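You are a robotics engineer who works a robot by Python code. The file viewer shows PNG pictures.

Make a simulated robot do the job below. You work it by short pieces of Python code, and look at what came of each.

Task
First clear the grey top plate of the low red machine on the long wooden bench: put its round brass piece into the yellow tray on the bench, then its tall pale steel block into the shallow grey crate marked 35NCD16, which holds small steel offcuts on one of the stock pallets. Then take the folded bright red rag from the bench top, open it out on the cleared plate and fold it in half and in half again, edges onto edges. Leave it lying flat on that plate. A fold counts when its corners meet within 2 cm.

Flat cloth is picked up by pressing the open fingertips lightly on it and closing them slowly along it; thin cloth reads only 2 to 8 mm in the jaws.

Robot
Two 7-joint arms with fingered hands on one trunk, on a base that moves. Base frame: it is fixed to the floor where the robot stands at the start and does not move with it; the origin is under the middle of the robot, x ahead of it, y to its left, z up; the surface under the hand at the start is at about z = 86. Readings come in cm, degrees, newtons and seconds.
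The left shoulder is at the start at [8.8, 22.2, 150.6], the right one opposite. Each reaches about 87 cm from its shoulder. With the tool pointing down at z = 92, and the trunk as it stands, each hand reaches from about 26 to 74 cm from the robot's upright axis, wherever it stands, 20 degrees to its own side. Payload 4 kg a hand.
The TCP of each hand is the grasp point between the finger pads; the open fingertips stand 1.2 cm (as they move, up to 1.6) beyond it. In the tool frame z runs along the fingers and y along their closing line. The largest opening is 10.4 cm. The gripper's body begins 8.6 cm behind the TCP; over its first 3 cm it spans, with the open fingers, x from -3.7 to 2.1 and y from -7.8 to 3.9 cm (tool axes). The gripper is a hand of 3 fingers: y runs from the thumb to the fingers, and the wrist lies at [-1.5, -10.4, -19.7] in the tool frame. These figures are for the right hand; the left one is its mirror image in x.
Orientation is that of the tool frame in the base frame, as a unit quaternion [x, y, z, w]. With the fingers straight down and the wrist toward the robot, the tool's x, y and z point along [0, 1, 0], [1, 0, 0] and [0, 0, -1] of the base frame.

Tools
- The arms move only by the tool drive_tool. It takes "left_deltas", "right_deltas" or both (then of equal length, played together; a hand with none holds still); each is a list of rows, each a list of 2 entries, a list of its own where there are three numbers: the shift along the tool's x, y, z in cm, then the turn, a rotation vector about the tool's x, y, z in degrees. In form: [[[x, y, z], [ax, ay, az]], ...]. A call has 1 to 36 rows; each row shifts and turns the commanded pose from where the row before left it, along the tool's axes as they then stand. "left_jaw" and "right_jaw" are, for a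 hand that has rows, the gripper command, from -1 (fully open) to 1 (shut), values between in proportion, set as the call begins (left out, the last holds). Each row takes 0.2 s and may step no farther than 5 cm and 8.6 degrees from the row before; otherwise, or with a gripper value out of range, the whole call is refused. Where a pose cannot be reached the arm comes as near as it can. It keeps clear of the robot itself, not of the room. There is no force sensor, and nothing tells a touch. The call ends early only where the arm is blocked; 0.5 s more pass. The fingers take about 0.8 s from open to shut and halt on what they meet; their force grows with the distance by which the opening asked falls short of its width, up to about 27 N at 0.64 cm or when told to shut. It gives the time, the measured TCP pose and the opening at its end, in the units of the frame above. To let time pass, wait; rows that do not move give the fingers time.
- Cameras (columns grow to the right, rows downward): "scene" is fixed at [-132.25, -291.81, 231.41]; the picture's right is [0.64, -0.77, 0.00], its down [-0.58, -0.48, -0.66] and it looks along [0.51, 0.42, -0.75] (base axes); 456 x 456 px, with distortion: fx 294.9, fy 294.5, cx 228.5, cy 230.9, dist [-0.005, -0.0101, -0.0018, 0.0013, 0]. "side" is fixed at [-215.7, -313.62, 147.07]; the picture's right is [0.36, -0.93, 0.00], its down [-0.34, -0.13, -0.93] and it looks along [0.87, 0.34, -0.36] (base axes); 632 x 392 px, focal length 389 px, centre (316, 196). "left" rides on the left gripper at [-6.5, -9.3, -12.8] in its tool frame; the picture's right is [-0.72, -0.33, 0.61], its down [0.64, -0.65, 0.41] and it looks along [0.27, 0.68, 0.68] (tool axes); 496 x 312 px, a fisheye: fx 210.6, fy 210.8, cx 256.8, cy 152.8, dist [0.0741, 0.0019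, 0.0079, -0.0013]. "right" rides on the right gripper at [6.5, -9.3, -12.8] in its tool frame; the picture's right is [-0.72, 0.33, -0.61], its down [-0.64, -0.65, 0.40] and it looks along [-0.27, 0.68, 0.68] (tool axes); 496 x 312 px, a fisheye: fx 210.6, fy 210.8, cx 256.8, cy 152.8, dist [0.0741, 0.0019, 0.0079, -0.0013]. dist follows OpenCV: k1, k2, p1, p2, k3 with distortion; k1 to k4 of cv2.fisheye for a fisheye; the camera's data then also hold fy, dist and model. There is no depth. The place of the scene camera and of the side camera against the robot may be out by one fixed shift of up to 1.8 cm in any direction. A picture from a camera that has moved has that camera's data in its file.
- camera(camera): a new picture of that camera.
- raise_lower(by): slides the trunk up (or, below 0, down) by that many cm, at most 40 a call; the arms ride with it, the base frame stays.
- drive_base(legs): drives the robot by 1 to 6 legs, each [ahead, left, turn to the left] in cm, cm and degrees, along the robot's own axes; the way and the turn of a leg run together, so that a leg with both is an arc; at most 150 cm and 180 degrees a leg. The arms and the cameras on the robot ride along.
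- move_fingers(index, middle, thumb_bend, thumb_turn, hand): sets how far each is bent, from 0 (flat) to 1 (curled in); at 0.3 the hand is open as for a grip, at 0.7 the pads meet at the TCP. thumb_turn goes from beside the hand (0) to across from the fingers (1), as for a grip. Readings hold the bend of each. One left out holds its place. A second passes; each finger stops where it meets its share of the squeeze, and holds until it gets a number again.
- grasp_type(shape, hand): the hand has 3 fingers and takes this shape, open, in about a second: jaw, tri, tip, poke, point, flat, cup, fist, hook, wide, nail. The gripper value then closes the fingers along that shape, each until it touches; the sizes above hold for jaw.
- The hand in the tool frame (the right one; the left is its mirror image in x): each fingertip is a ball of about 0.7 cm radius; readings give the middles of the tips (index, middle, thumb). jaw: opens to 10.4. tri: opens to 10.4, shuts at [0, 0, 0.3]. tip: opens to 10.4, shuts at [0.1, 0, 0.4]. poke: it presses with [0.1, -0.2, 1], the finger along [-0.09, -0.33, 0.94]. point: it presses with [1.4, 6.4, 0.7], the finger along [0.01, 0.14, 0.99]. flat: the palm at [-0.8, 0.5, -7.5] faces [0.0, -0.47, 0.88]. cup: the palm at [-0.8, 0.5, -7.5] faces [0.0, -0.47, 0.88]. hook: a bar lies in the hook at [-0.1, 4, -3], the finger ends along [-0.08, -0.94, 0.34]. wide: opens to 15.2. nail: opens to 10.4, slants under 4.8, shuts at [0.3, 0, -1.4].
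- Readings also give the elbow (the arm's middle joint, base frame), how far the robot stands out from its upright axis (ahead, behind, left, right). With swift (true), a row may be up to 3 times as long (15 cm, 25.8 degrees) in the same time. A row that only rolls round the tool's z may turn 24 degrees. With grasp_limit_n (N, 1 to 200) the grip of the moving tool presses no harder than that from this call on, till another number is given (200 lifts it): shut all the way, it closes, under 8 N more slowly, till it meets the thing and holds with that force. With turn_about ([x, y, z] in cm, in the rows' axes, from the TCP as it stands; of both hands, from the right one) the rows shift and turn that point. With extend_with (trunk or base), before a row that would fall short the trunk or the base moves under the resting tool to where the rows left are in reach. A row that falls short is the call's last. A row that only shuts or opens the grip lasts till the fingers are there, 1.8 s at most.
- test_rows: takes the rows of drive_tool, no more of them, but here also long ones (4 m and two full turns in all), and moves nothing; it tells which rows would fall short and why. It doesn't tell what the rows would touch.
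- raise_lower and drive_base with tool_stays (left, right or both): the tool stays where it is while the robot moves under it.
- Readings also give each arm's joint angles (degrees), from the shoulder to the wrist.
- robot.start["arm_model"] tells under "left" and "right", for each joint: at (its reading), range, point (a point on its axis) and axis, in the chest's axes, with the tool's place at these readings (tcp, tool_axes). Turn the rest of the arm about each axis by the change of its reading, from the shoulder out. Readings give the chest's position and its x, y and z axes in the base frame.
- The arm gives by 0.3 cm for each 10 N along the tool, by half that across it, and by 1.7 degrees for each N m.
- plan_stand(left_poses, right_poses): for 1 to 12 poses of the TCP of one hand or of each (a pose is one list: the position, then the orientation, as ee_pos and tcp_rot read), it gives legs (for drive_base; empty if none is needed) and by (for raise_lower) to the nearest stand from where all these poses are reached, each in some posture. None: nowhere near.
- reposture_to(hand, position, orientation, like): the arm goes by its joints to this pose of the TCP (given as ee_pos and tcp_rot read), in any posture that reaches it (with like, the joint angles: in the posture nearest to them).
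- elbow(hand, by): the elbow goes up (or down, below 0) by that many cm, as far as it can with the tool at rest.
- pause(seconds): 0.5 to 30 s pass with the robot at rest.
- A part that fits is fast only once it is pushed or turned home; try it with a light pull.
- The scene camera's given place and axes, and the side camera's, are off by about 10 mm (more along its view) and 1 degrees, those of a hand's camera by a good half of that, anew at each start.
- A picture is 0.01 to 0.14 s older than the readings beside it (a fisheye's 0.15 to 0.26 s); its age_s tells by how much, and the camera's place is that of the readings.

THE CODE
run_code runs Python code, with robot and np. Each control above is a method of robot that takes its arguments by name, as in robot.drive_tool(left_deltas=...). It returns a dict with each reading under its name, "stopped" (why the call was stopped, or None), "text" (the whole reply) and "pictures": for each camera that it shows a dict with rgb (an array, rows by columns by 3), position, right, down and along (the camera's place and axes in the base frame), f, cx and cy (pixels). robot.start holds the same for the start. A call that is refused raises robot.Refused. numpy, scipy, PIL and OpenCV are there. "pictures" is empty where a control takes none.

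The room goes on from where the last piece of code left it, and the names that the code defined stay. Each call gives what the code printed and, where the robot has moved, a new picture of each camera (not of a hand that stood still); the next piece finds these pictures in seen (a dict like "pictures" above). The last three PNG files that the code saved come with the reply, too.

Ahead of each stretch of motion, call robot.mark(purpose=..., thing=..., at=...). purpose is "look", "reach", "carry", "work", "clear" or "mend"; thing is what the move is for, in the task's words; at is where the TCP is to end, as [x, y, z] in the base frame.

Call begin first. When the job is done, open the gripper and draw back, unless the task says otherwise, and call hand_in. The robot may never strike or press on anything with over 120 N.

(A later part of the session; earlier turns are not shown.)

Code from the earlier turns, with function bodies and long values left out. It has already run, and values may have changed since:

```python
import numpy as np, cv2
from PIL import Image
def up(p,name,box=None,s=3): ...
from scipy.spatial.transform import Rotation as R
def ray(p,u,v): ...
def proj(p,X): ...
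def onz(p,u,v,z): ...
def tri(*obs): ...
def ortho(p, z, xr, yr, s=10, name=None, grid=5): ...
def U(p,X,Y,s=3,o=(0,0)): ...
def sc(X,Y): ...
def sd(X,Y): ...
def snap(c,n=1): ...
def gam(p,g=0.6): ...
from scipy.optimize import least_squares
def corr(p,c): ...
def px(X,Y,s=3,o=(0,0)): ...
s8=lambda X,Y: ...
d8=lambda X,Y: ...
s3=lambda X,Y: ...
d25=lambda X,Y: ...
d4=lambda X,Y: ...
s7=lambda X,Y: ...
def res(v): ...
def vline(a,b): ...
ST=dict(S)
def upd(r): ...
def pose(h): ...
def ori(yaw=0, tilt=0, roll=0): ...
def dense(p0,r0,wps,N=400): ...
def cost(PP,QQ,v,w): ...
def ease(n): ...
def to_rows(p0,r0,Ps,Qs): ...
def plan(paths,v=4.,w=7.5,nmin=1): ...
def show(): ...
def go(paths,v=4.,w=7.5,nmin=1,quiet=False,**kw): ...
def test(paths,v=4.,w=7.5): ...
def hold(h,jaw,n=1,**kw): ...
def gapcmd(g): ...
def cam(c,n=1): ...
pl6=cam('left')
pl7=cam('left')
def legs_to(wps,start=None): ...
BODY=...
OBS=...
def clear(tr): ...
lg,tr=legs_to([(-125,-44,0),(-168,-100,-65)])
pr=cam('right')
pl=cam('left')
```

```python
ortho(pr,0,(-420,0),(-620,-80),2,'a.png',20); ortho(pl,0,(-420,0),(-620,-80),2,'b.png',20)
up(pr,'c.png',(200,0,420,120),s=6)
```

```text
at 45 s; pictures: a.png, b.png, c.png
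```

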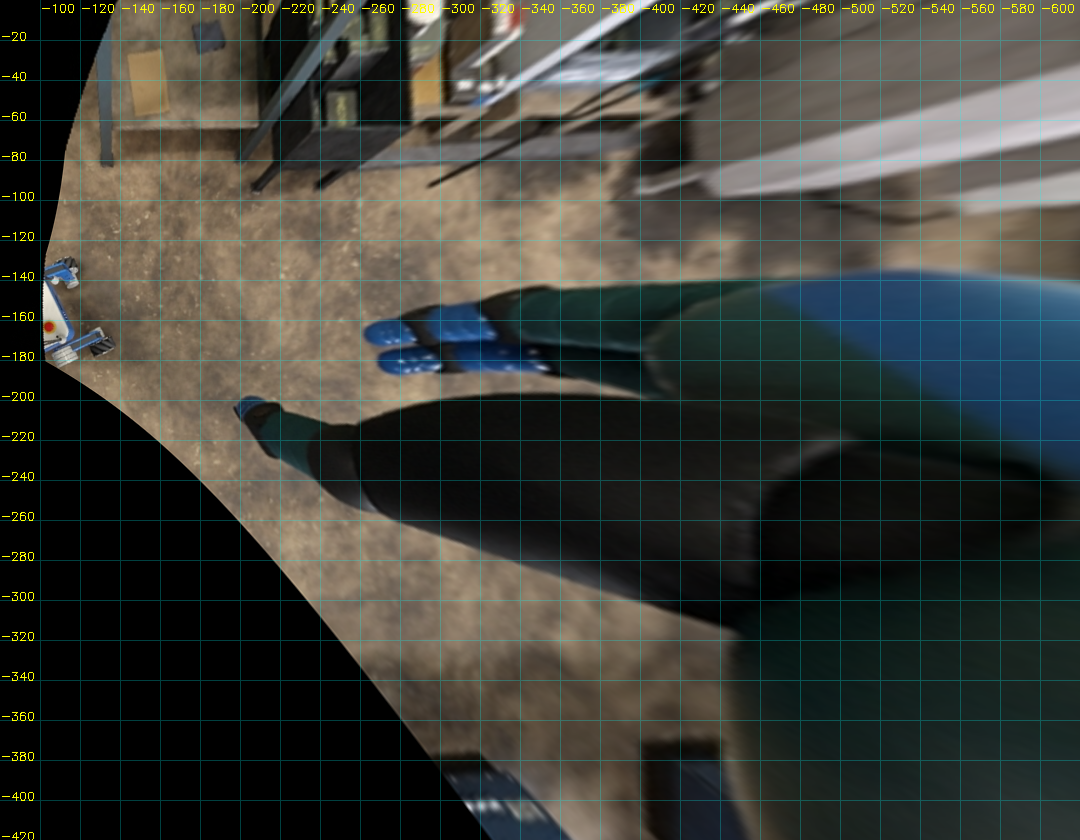

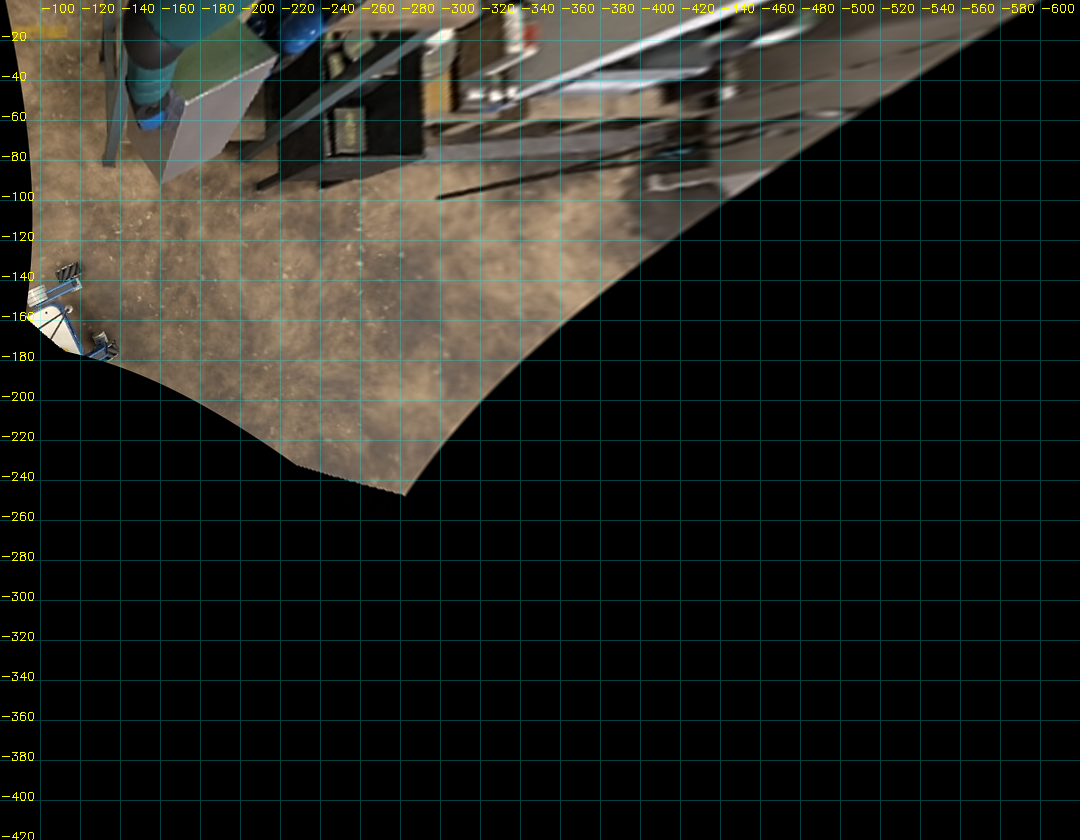

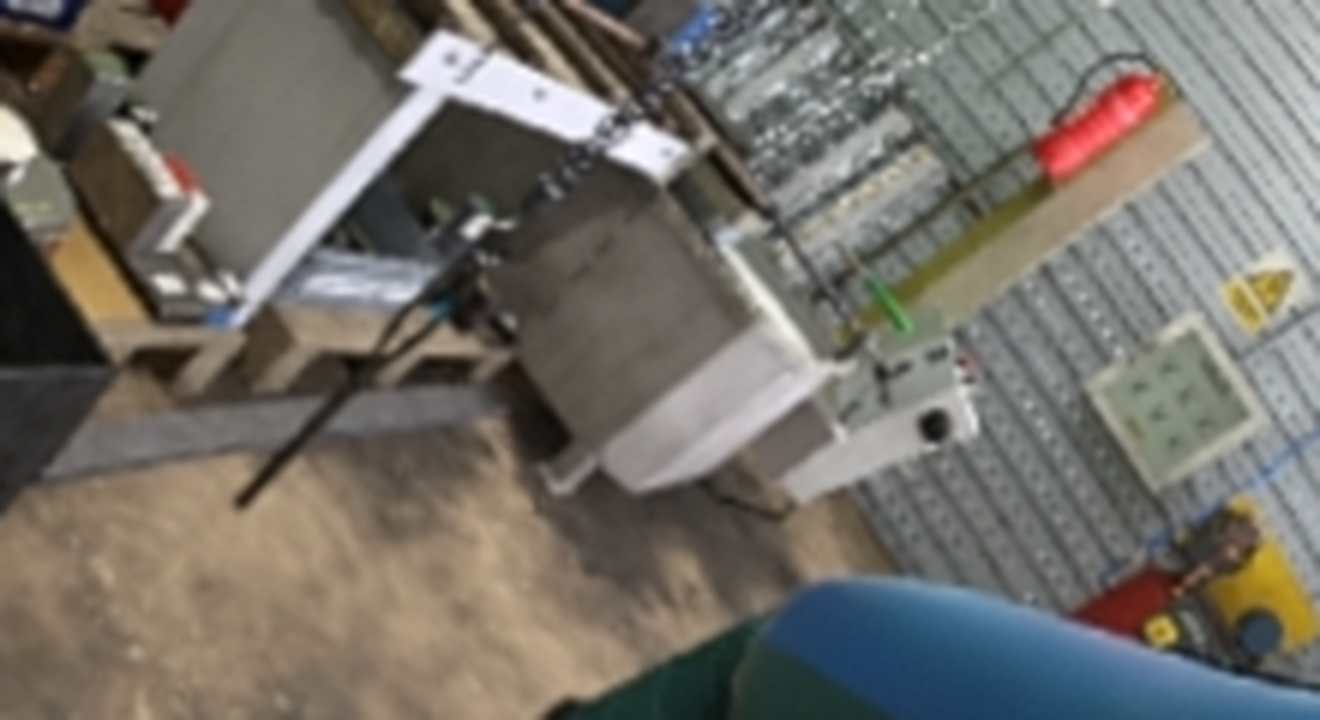

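```python
OBS['saw']=(-105,0,-520,-398)
for w in ([(-180,-200,-85),(-182,-300,-80),(-152,-349,-8)],[(-182,-200,-85),(-185,-310,-70),(-152,-349,-8)],[(-183,-205,-85),(-186,-300,-85),(-155,-349,-8)]):
    lg,tr=legs_to(w); print(lg); clear(tr)
```

```text
[[90.77, -41.21, -21.2], [98.91, -15.04, 5.0], [59.45, -15.4, 72.0]]
{'table': 26, 'pendant': 19, 'bin': 27, 'chain': 19, 'thin': 45, 'bar': 14, 'saw': 13} xmin -228.51843191995357
[[90.23, -43.14, -21.2], [107.05, -26.81, 15.0], [52.72, -10.02, 62.0]]
{'table': 26, 'pendant': 19, 'bin': 29, 'chain': 24, 'thin': 50, 'bar': 14, 'saw': 13} xmin -232.55792356159876
[[94.81, -45.46, -21.2], [94.38, -11.27, 0.0], [61.4, -12.14, 77.0]]
{'table': 26, 'pendant': 19, 'bin': 29, 'chain': 22, 'thin': 48, 'bar': 17, 'saw': 14} xmin -232.6468393248167
at 45 s; pictures: none, as the robot has not moved
```

```python
lg,tr=legs_to([(-182,-200,-85),(-185,-305,-72),(-156,-346,-8)]); print(lg); clear(tr)
robot.mark(purpose='carry',thing='tall pale steel block',at=[-46,-354,19.5])
r=upd(robot.drive_base(legs=lg)); show()
prA=cam('right',2);plA=cam('left',2); up(prA,'a.png',s=3);up(plA,'b.png',s=3)
```

```text
[[90.23, -43.14, -21.2], [102.51, -23.92, 13.0], [51.19, -13.46, 64.0]]
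{'table': 26, 'pendant': 19, 'bin': 29, 'chain': 24, 'thin': 50, 'bar': 18, 'saw': 17} xmin -232.13889129254423
left [-111.03 -325.14  108.89] yaw,tilt,roll [-7.  -0.1 -0.1] gap 4.15 elb [-139.13, -299.12, 116.22] q [0.5, 48.6, -12.2, 143.9, 27.2, -91.0, 44.1]
right [-120.19 -375.    105.76] yaw,tilt,roll [-7.5 -0.2 -0.1] gap 6.4 elb [-159.04, -382.52, 111.2] q [-14.1, 32.5, 0.0, 143.9, 22.5, -87.5, 22.6]
t 58.5 base [-155.18, -343.27, -7.2] trunk [-79.3, 14.7] out [48.4, 34.3, 54.0, 46.9] stopped None
at 58 s; pictures: scene, right, left, side, a.png, b.png
```

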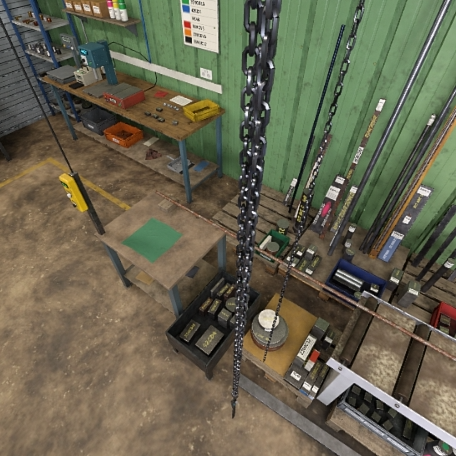

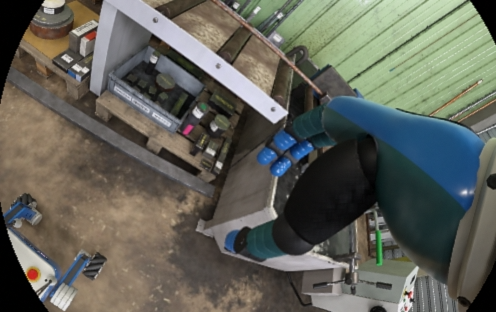

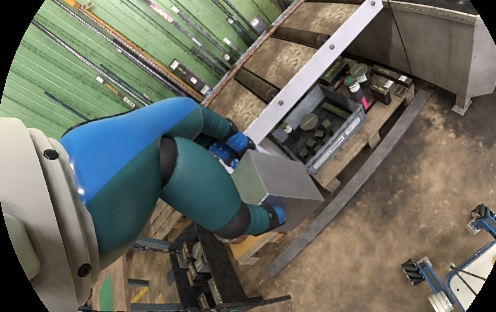

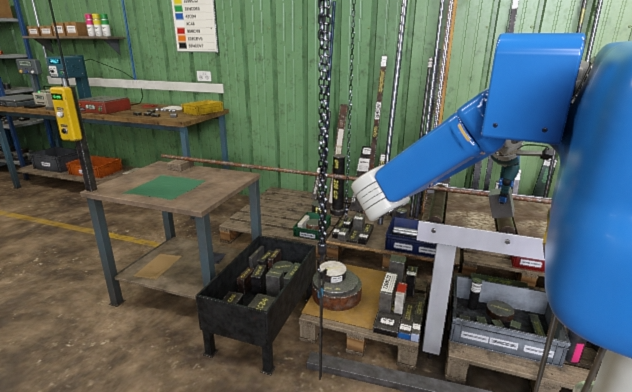

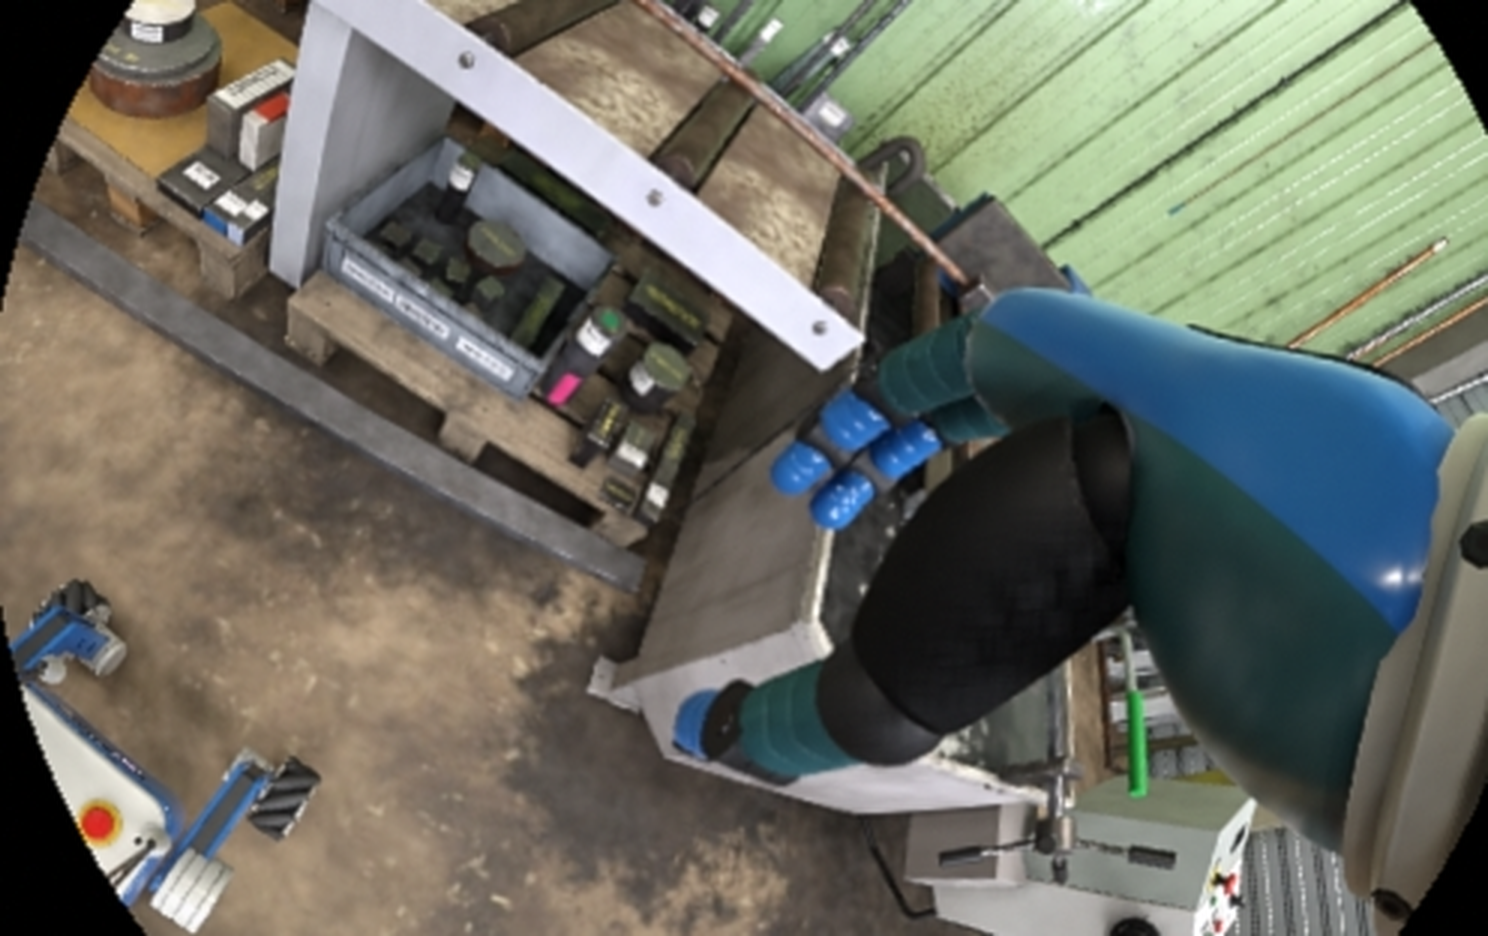

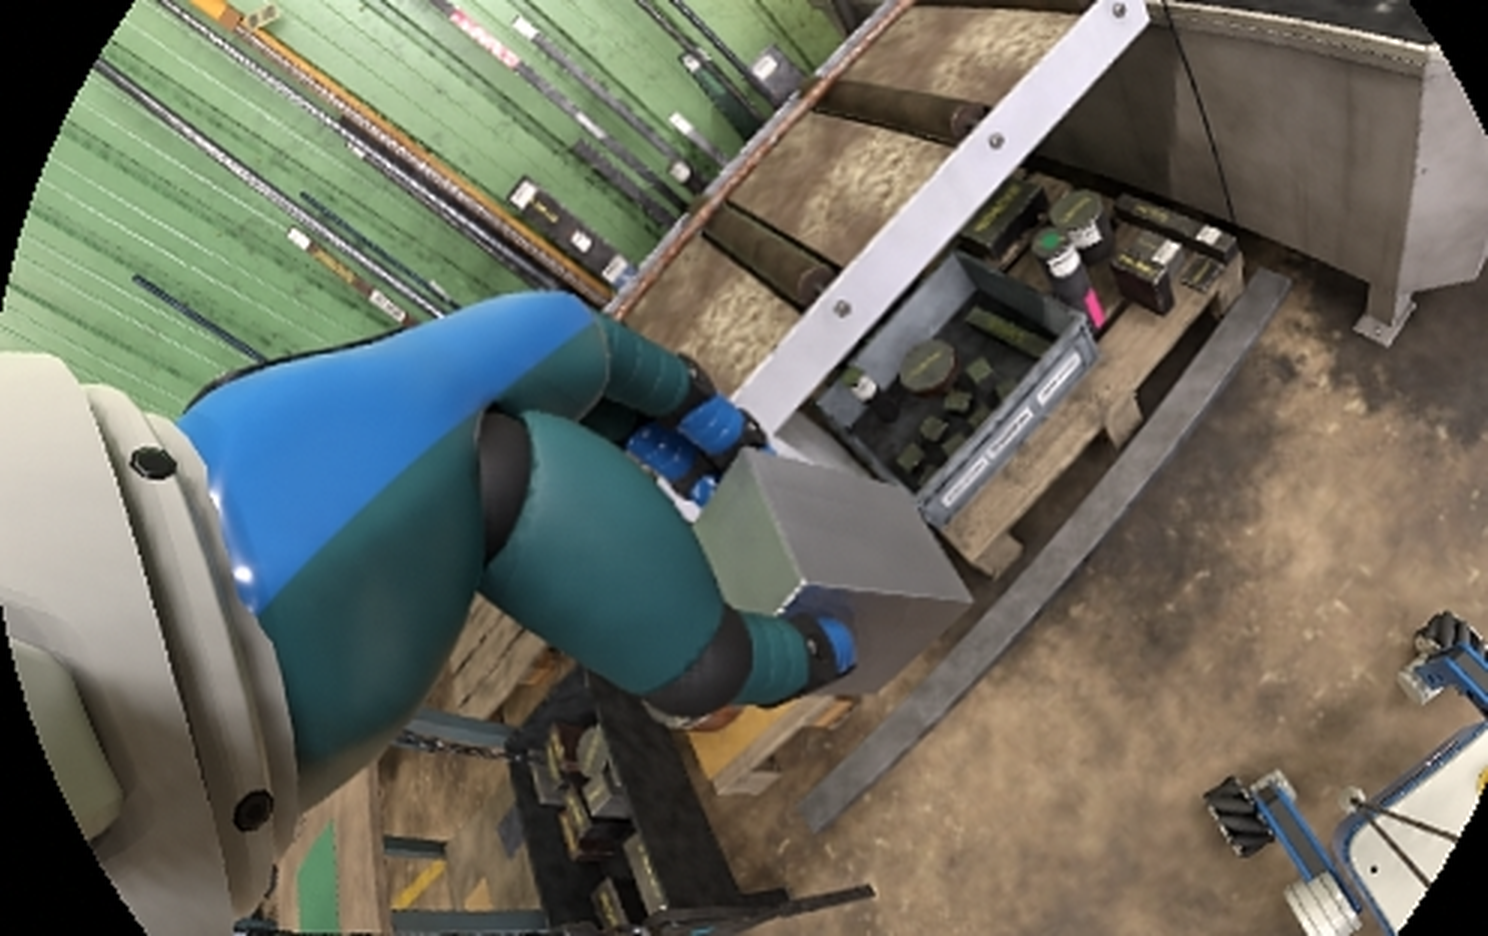

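```python
for n,a,b in [('bolt2',(842,308),(466,60)),('bolt3',(996,141),(655,198)),('bolt4',(1119,9),(819,327)),('green',(1050,241),(610,321)),('disc',(929,364),(496,243)),('crate NL',(922,498),(328,223)),('crate NR',(1088,318),(536,371)),('crate FR',(959,253),(613,262)),
 ('saw foot',(1390,346),(587,690)),('saw top corner',(1430,47),(818,622)),('bar end',(1291,281),(637,590)),('cube4',(980,368),(489,290)),('cube1',(910,458),(396,236)),('cube2',(932,427),(427,250)),('cube3',(957,401),(457,270))]:
    print(n,*tri(U(plA,*a),U(prA,*b)))
ortho(plA,0,(-160,-20),(-440,-240),5,'a.png',10)
ortho(prA,0,(-160,-20),(-440,-240),5,'b.png',10)
```

```text
bolt2 [ -59.23 -335.6    71.4 ] [0.05, 0.05]
bolt3 [ -58.09 -365.46   71.06] [0.09, 0.09]
bolt4 [ -57.39 -393.73   71.18] [0.23, 0.23]
green [ -48.44 -371.48   38.98] [0.38, 0.38]
disc [ -31.23 -343.29   20.6 ] [0.38, 0.38]
crate NL [ -62.46 -323.79   33.71] [0.42, 0.42]
crate NR [ -59.22 -366.08   29.84] [0.67, 0.67]
crate FR [ -21.72 -365.44   27.31] [0.47, 0.47]
saw foot [ -95.76 -405.15    3.89] [0.42, 0.42]
saw top corner [ -93.03 -409.78   62.72] [0.14, 0.14]
bar end [ -72.19 -407.12    4.05] [0.41, 0.41]
cube4 [ -42.47 -349.02   20.8 ] [0.75, 0.75]
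cube1 [ -41.6  -326.29   16.19] [0.42, 0.42]
cube2 [ -42.38 -333.96   19.17] [0.44, 0.44]
cube3 [ -42.35 -341.24   19.32] [0.33, 0.33]
at 58 s; pictures: a.png, b.png
```

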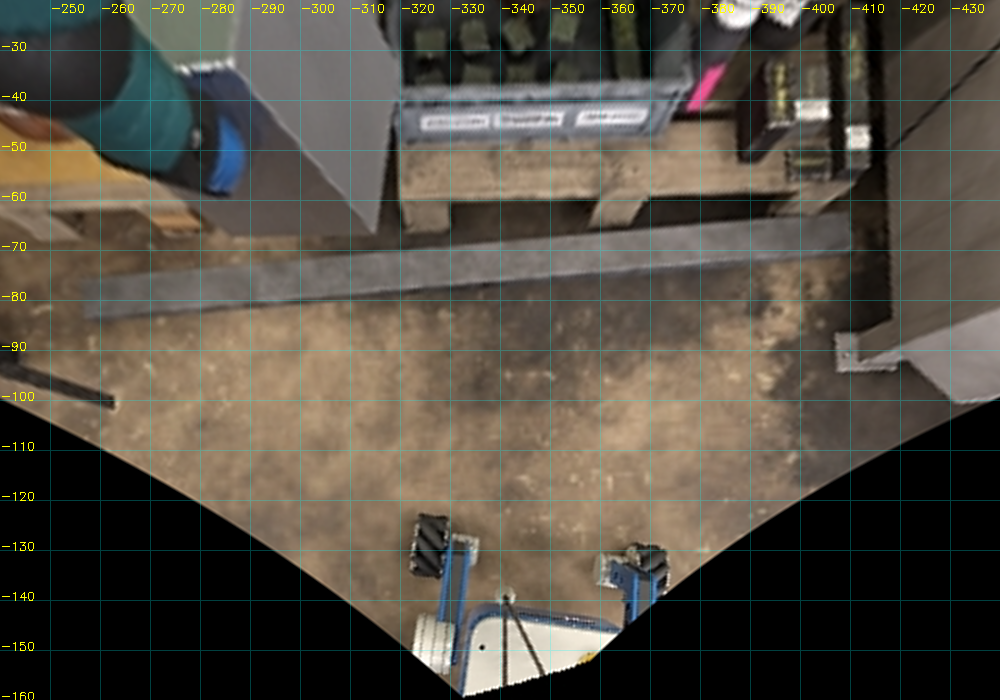

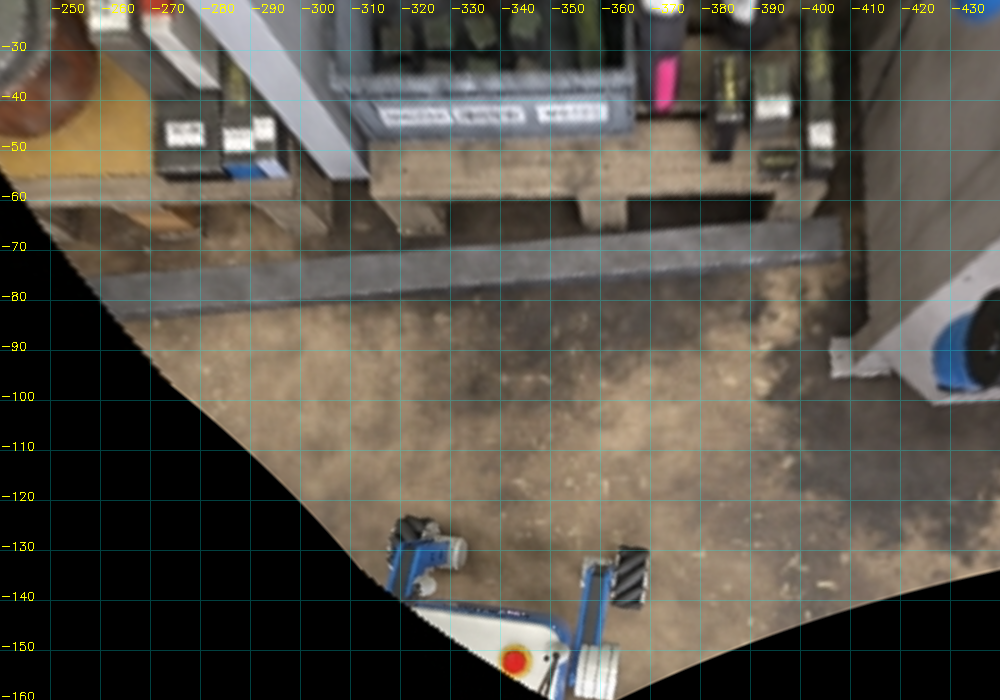

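```python
OBS['saw']=(-98,0,-520,-405);OBS['bar']=(-78,-66,-408,-315)
lg,tr=legs_to([(-119,-353.5,-4)]); print(lg); clear(tr)
robot.mark(purpose='carry',thing='tall pale steel block',at=[-46,-354,19.5])
r=upd(robot.drive_base(legs=lg)); show()
prB=cam('right',2);plB=cam('left',2)
if not ST['stopped'] and ST['left_ee_pos'][0]<-72:
    r=upd(robot.raise_lower(by=-36)); show()
    prC=cam('right',2);plC=cam('left',2); up(prC,'a.png',s=3);up(plC,'b.png',s=3)
```

```text
[[37.01, -6.65, 3.2]]
{'table': 96, 'pendant': 156, 'bin': 55, 'chain': 22, 'thin': 33, 'bar': 0, 'saw': 8} xmin -189.44488628054933
left [ -75.98 -333.69  108.89] yaw,tilt,roll [-4.1 -0.1 -0.1] gap 4.1 elb [-105.2, -308.84, 116.1] q [0.6, 48.6, -12.3, 143.9, 27.2, -91.0, 44.1]
right [ -82.75 -383.85  105.69] yaw,tilt,roll [-4.8 -0.2 -0.1] gap 6.4 elb [-120.95, -393.52, 111.09] q [-14.1, 32.5, 0.0, 143.9, 22.5, -87.6, 22.6]
t 61.4 base [-119.27, -353.52, -4.5] trunk [-79.3, 14.7] out [48.4, 34.7, 54.0, 46.9] stopped None
left [ -76.23 -333.72   73.1 ] yaw,tilt,roll [-4.1 -0.   0. ] gap 4.1 elb [-105.62, -308.65, 80.68] q [0.4, 48.6, -12.4, 143.8, 27.0, -90.7, 44.1]
right [ -82.92 -383.79   69.8 ] yaw,tilt,roll [-4.8 -0.2 -0. ] gap 6.4 elb [-120.9, -393.52, 75.27] q [-14.2, 32.4, -0.1, 143.6, 22.4, -87.3, 22.5]
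t 66.4 base [-119.27, -353.52, -4.5] trunk [-43.3, 50.7] out [48.2, 34.7, 53.9, 46.9] stopped None
at 66 s; pictures: scene, right, left, side, a.png, b.png
```

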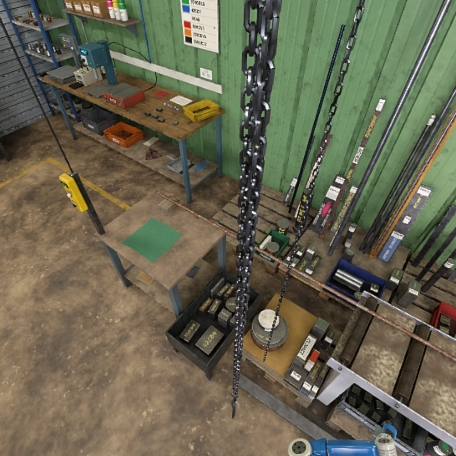

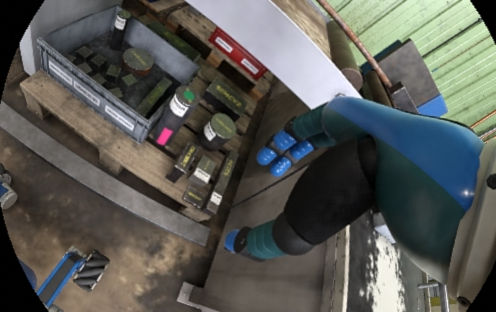

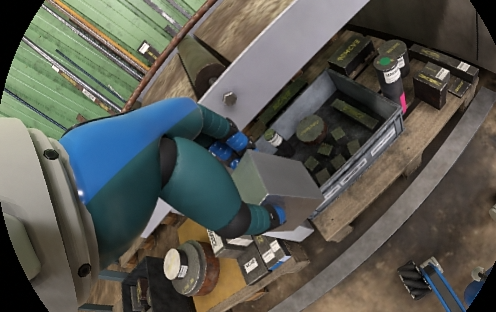

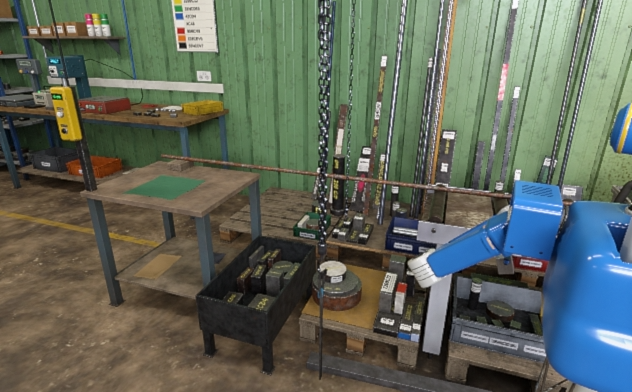

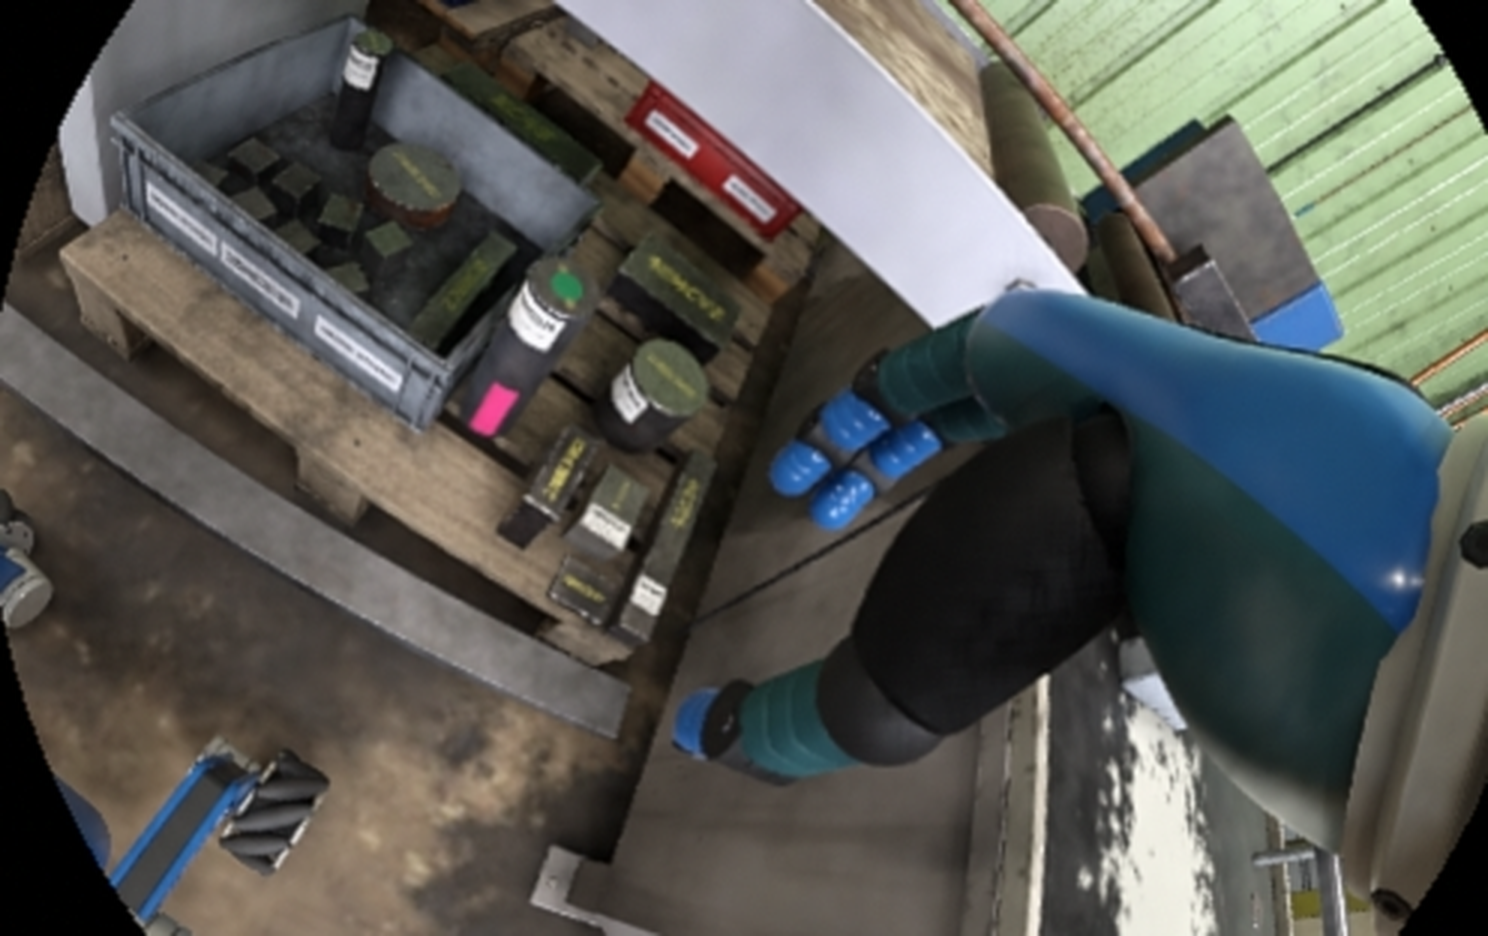

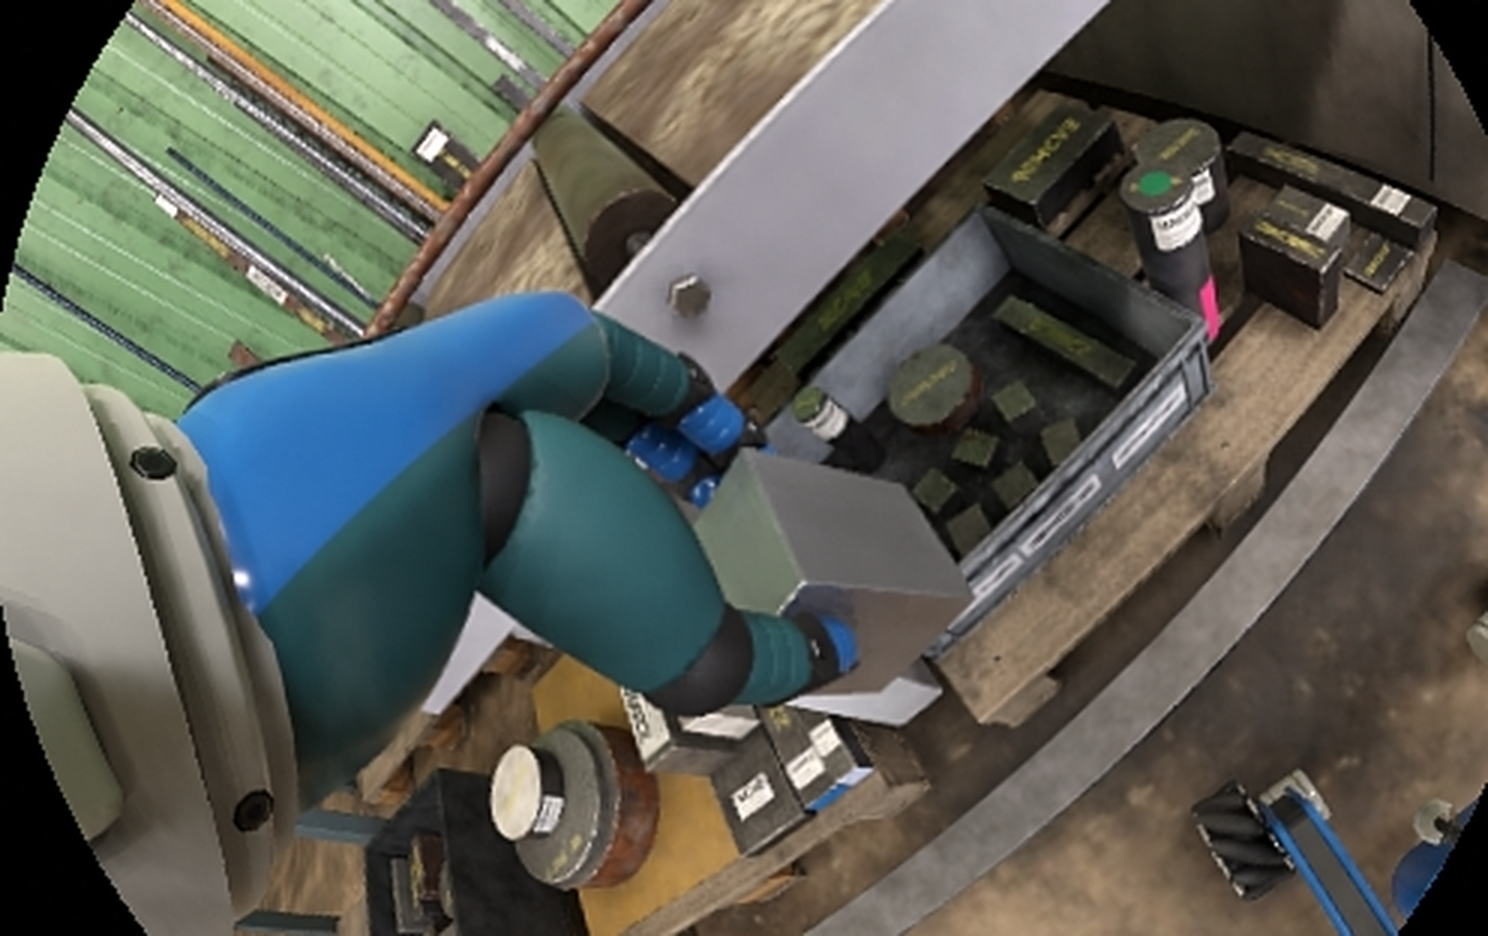

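```python
r=upd(robot.raise_lower(by=-36)); show()
prD=cam('right',3);plD=cam('left',3); up(gam(prD,.7),'a.png',s=3);up(gam(plD,.7),'b.png',s=3)
a=ortho(gam(plC,.55),19,(-60,-18),(-370,-330),16,None,2);b=ortho(gam(prC,.55),19,(-60,-18),(-370,-330),16,None,2)
Image.fromarray(np.hstack([a,b])).save('c.png')
```

```text
left [ -76.23 -333.68   37.21] yaw,tilt,roll [-4.1 -0.   0. ] gap 4.08 elb [-105.36, -308.76, 44.42] q [0.5, 48.5, -12.4, 143.7, 27.1, -90.8, 44.0]
right [ -83.02 -383.81   34.02] yaw,tilt,roll [-4.8 -0.2 -0.2] gap 6.4 elb [-120.82, -393.41, 39.55] q [-14.3, 32.5, -0.1, 143.6, 22.4, -87.2, 22.5]
t 71.3 base [-119.27, -353.52, -4.5] trunk [-7.3, 86.7] out [48.1, 34.7, 53.9, 47.0] stopped None
at 71 s; pictures: scene, right, left, side, a.png, b.png, c.png
```

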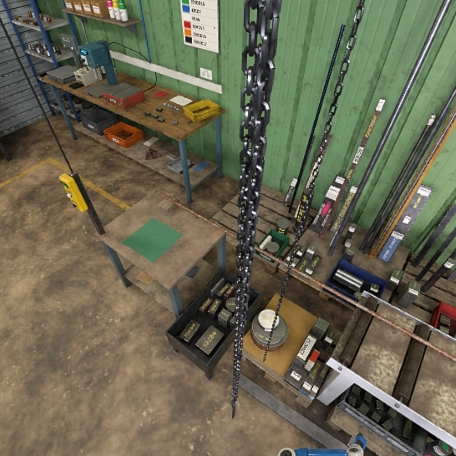

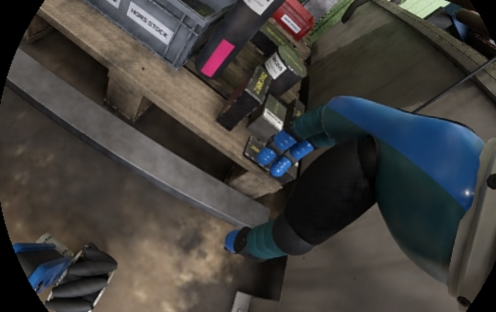

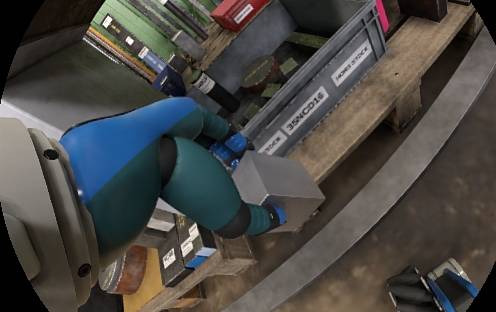

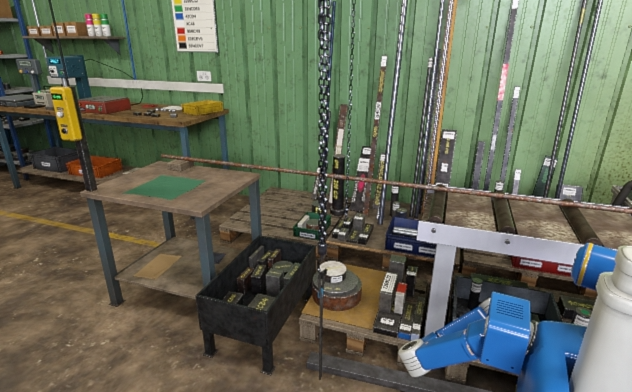

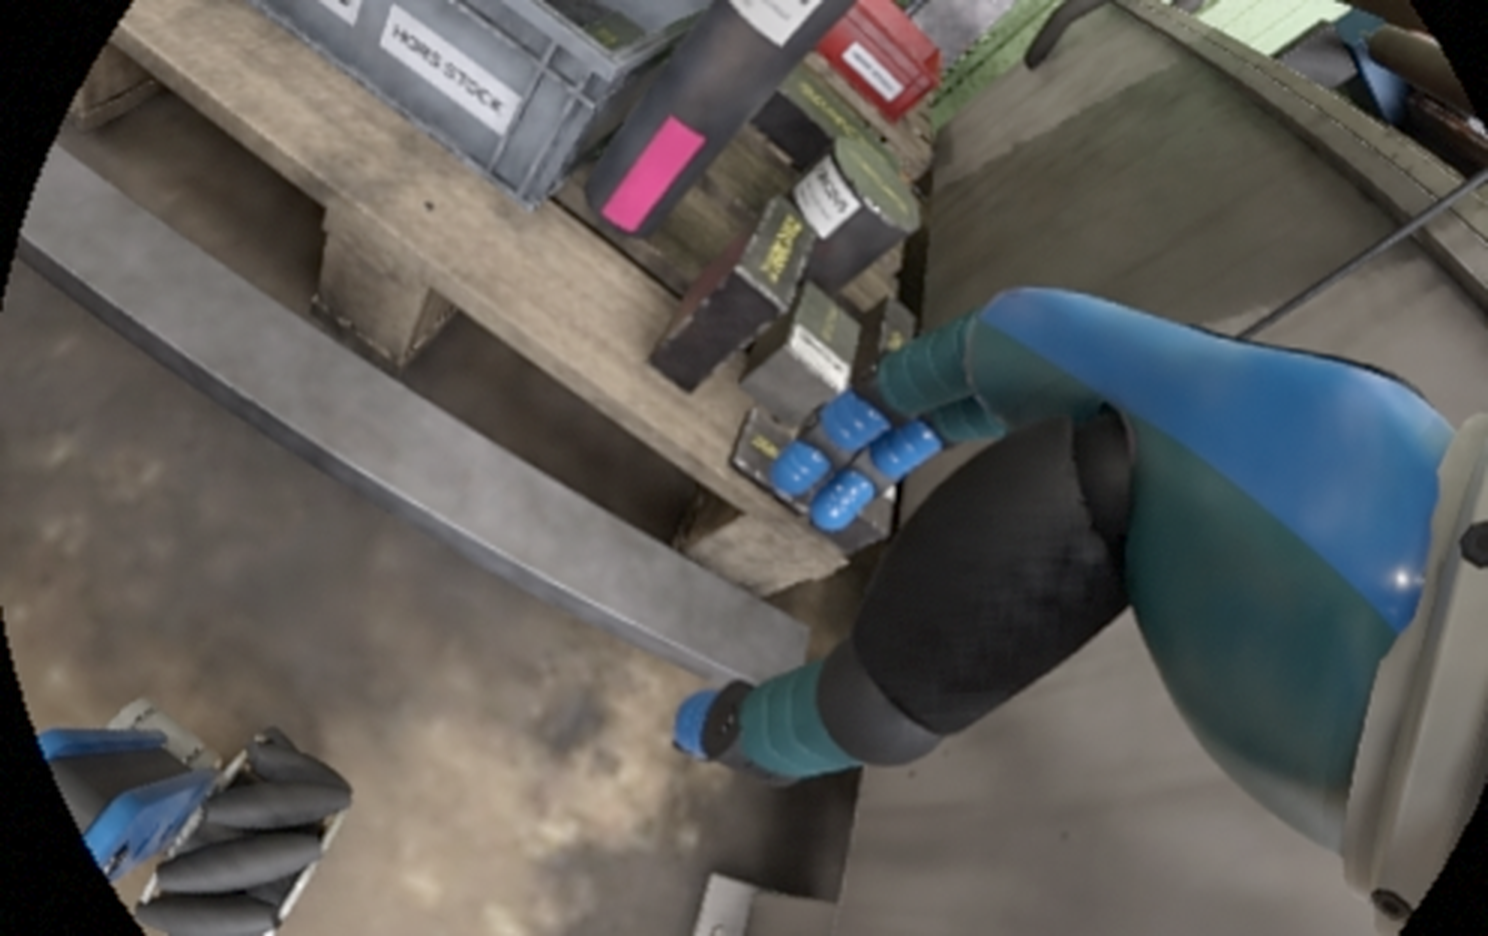

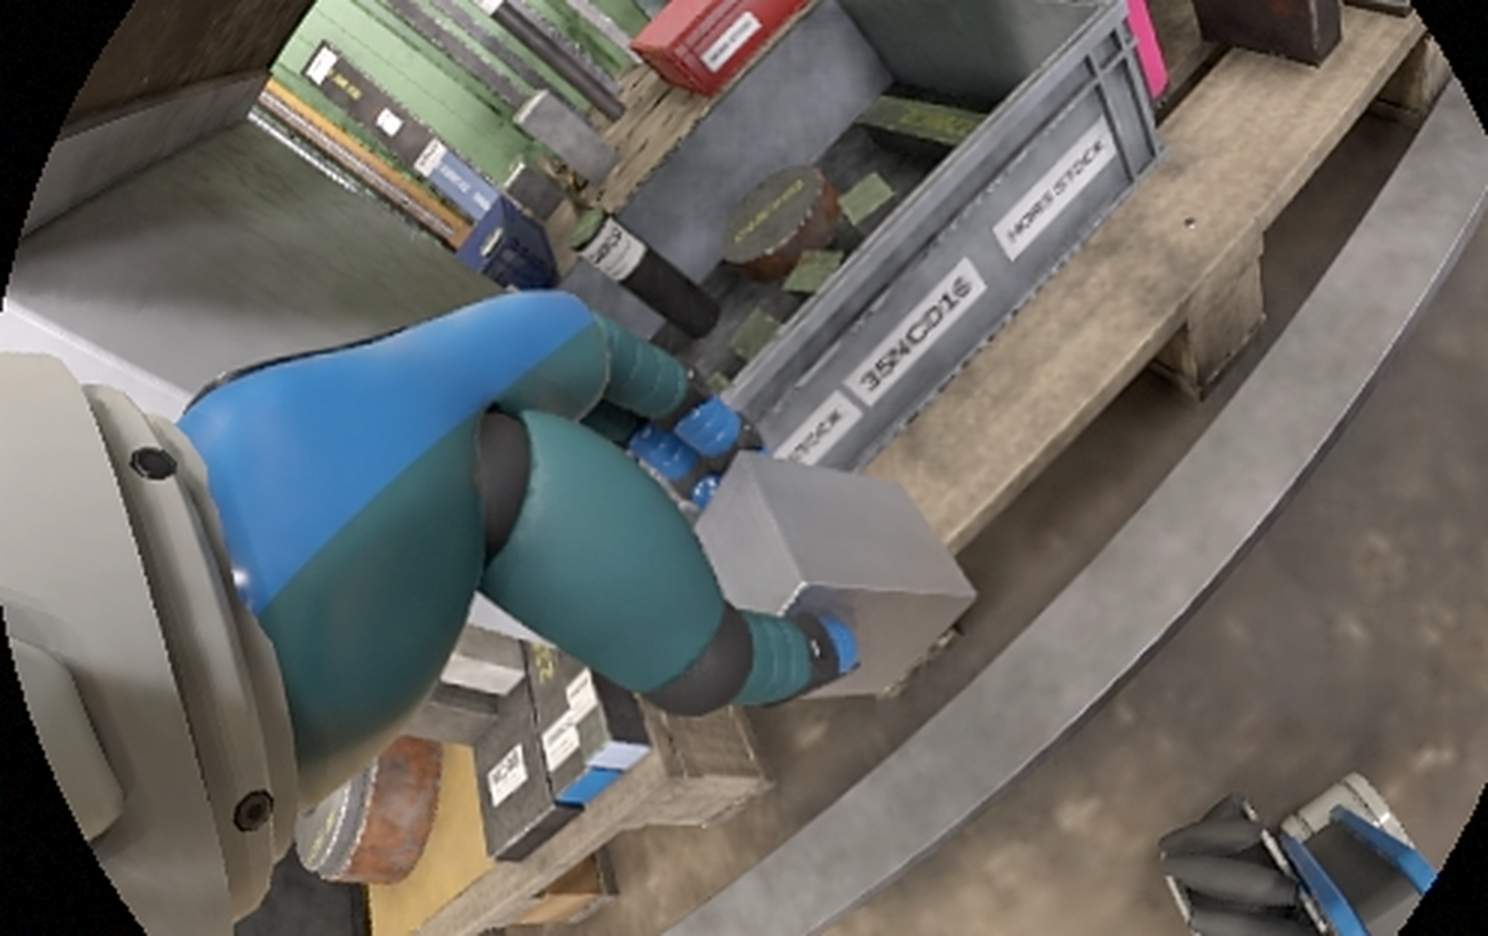

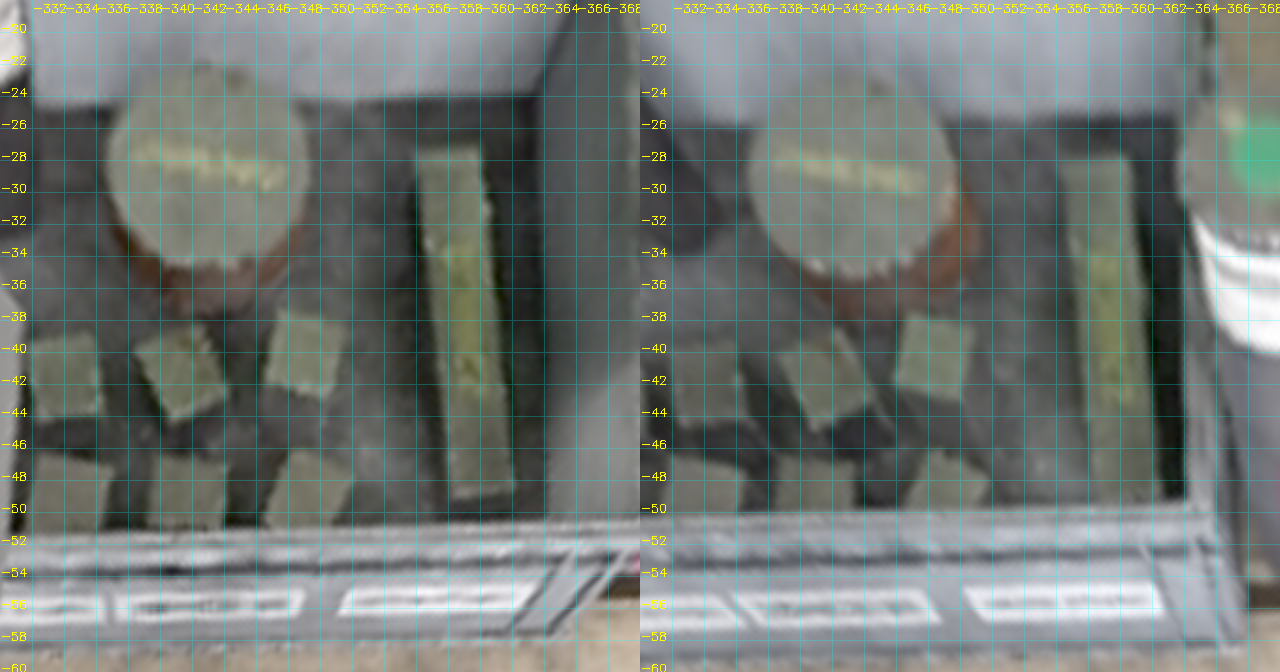

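```python
def blockpose(p,obs,h='left',dims=(4.6,4.8,6.5)):
    a,b,c=np.array(dims)/2
    M={'tNR':(-a,-b,c),'tFR':(a,-b,c),'tFL':(a,b,c),'bNR':(-a,-b,-c),'bFR':(a,-b,-c),'bNL':(-a,b,-c)}
    p0,r0=pose(h)
    f=lambda v: np.concatenate([proj(p,v[:3]+R.from_rotvec(v[3:]).apply(M[k]))-px(*uv) for k,uv in obs.items()])
    s=least_squares(f,np.r_[p0-[0,0,1],0,0,0]); print('resid',np.abs(s.fun).max())
    Rb=R.from_rotvec(s.x[3:]); return s.x[:3],Rb
cb,Rb=blockpose(plD,dict(tNR=(803,585),tFR=(746,450),tFL=(695,525),bNR=(976,595),bFR=(898,484),bNL=(880,695)))
p0,r0=pose('left'); print('centre - tcp',cb-p0,'euler zyx',Rb.as_euler('ZYX',degrees=True),'bottom centre - tcp',cb+Rb.apply([0,0,-3.25])-p0)
for n,a,b,c in [('cube4',(1014,401),(388,240),(866,197)),('cube3',(975,448),(340,212),(813,272)),('bar far L',(993,314),(494,228),(853,119)),('disc',(930,386),(414,178),(774,213))]:
    print(n,*tri(U(plC,*a),U(prC,*b),U(plD,*c)))
print('rim NR',tri(U(plC,1203,319),U(prC,446,368),U(prD,611,71)),'bottom NR',tri(U(plC,1213,388),U(prC,419,433),U(prD,531,209),U(plD,1168,150)))
print('floor FR',tri(U(plC,1011,268),U(plD,895,80)))
```

```text
resid 7.189244706740055
centre - tcp [ 0.92 -0.13 -2.81] euler zyx [ -9.74   0.82 -18.88] bottom centre - tcp [ 0.7  -1.16 -5.89]
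cube4 [ -41.05 -348.85   19.88] [0.13, 0.16, 0.04]
cube3 [ -41.2  -341.29   18.51] [0.18, 0.15, 0.04]
bar far L [ -27.11 -356.12   18.51] [0.23, 0.03, 0.24]
disc [ -28.51 -343.04   18.19] [0.24, 0.18, 0.16]
rim NR (array([ -55.68, -367.03,   27.69]), [0.22, 0.36, 0.25]) bottom NR (array([ -56.01, -366.97,   14.63]), [0.2, 0.43, 0.51, 0.09])
floor FR (array([ -19.52, -364.91,   14.37]), [0.01, 0.01])
at 71 s; pictures: none, as the robot has not moved
```

```python
def big(p,box,s,g=.8):
    im=Image.fromarray(gam(p,g)['rgb']).crop(box); return im.resize((im.width*s,im.height*s),Image.BICUBIC)
ims=[big(q,(210,130,340,250),5) for q in (pl6,pl7,plD)]
W=Image.new('RGB',(650*3,600)); [W.paste(i,(650*k,0)) for k,i in enumerate(ims)]; W.save('a.png')
cb,Rb=blockpose(plD,dict(tNR=(803,585),tFR=(746,450),bNR=(976,595),bFR=(898,484)))
print('centre - tcp',cb-p0,'euler zyx',Rb.as_euler('ZYX',degrees=True),'bottom centre - tcp',cb+Rb.apply([0,0,-3.25])-p0)
print(ST['left_fingertips'])
```

```text
resid 1.4498227801642543
centre - tcp [ 0.49 -0.1  -2.27] euler zyx [ -4.84  -1.51 -17.77] bottom centre - tcp [ 0.49 -1.1  -5.36]
[[-0.52, 3.36, 0.29], [1.01, 3.31, 0.36], [-0.11, -2.51, 0.33]]
at 71 s; pictures: a.png
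```

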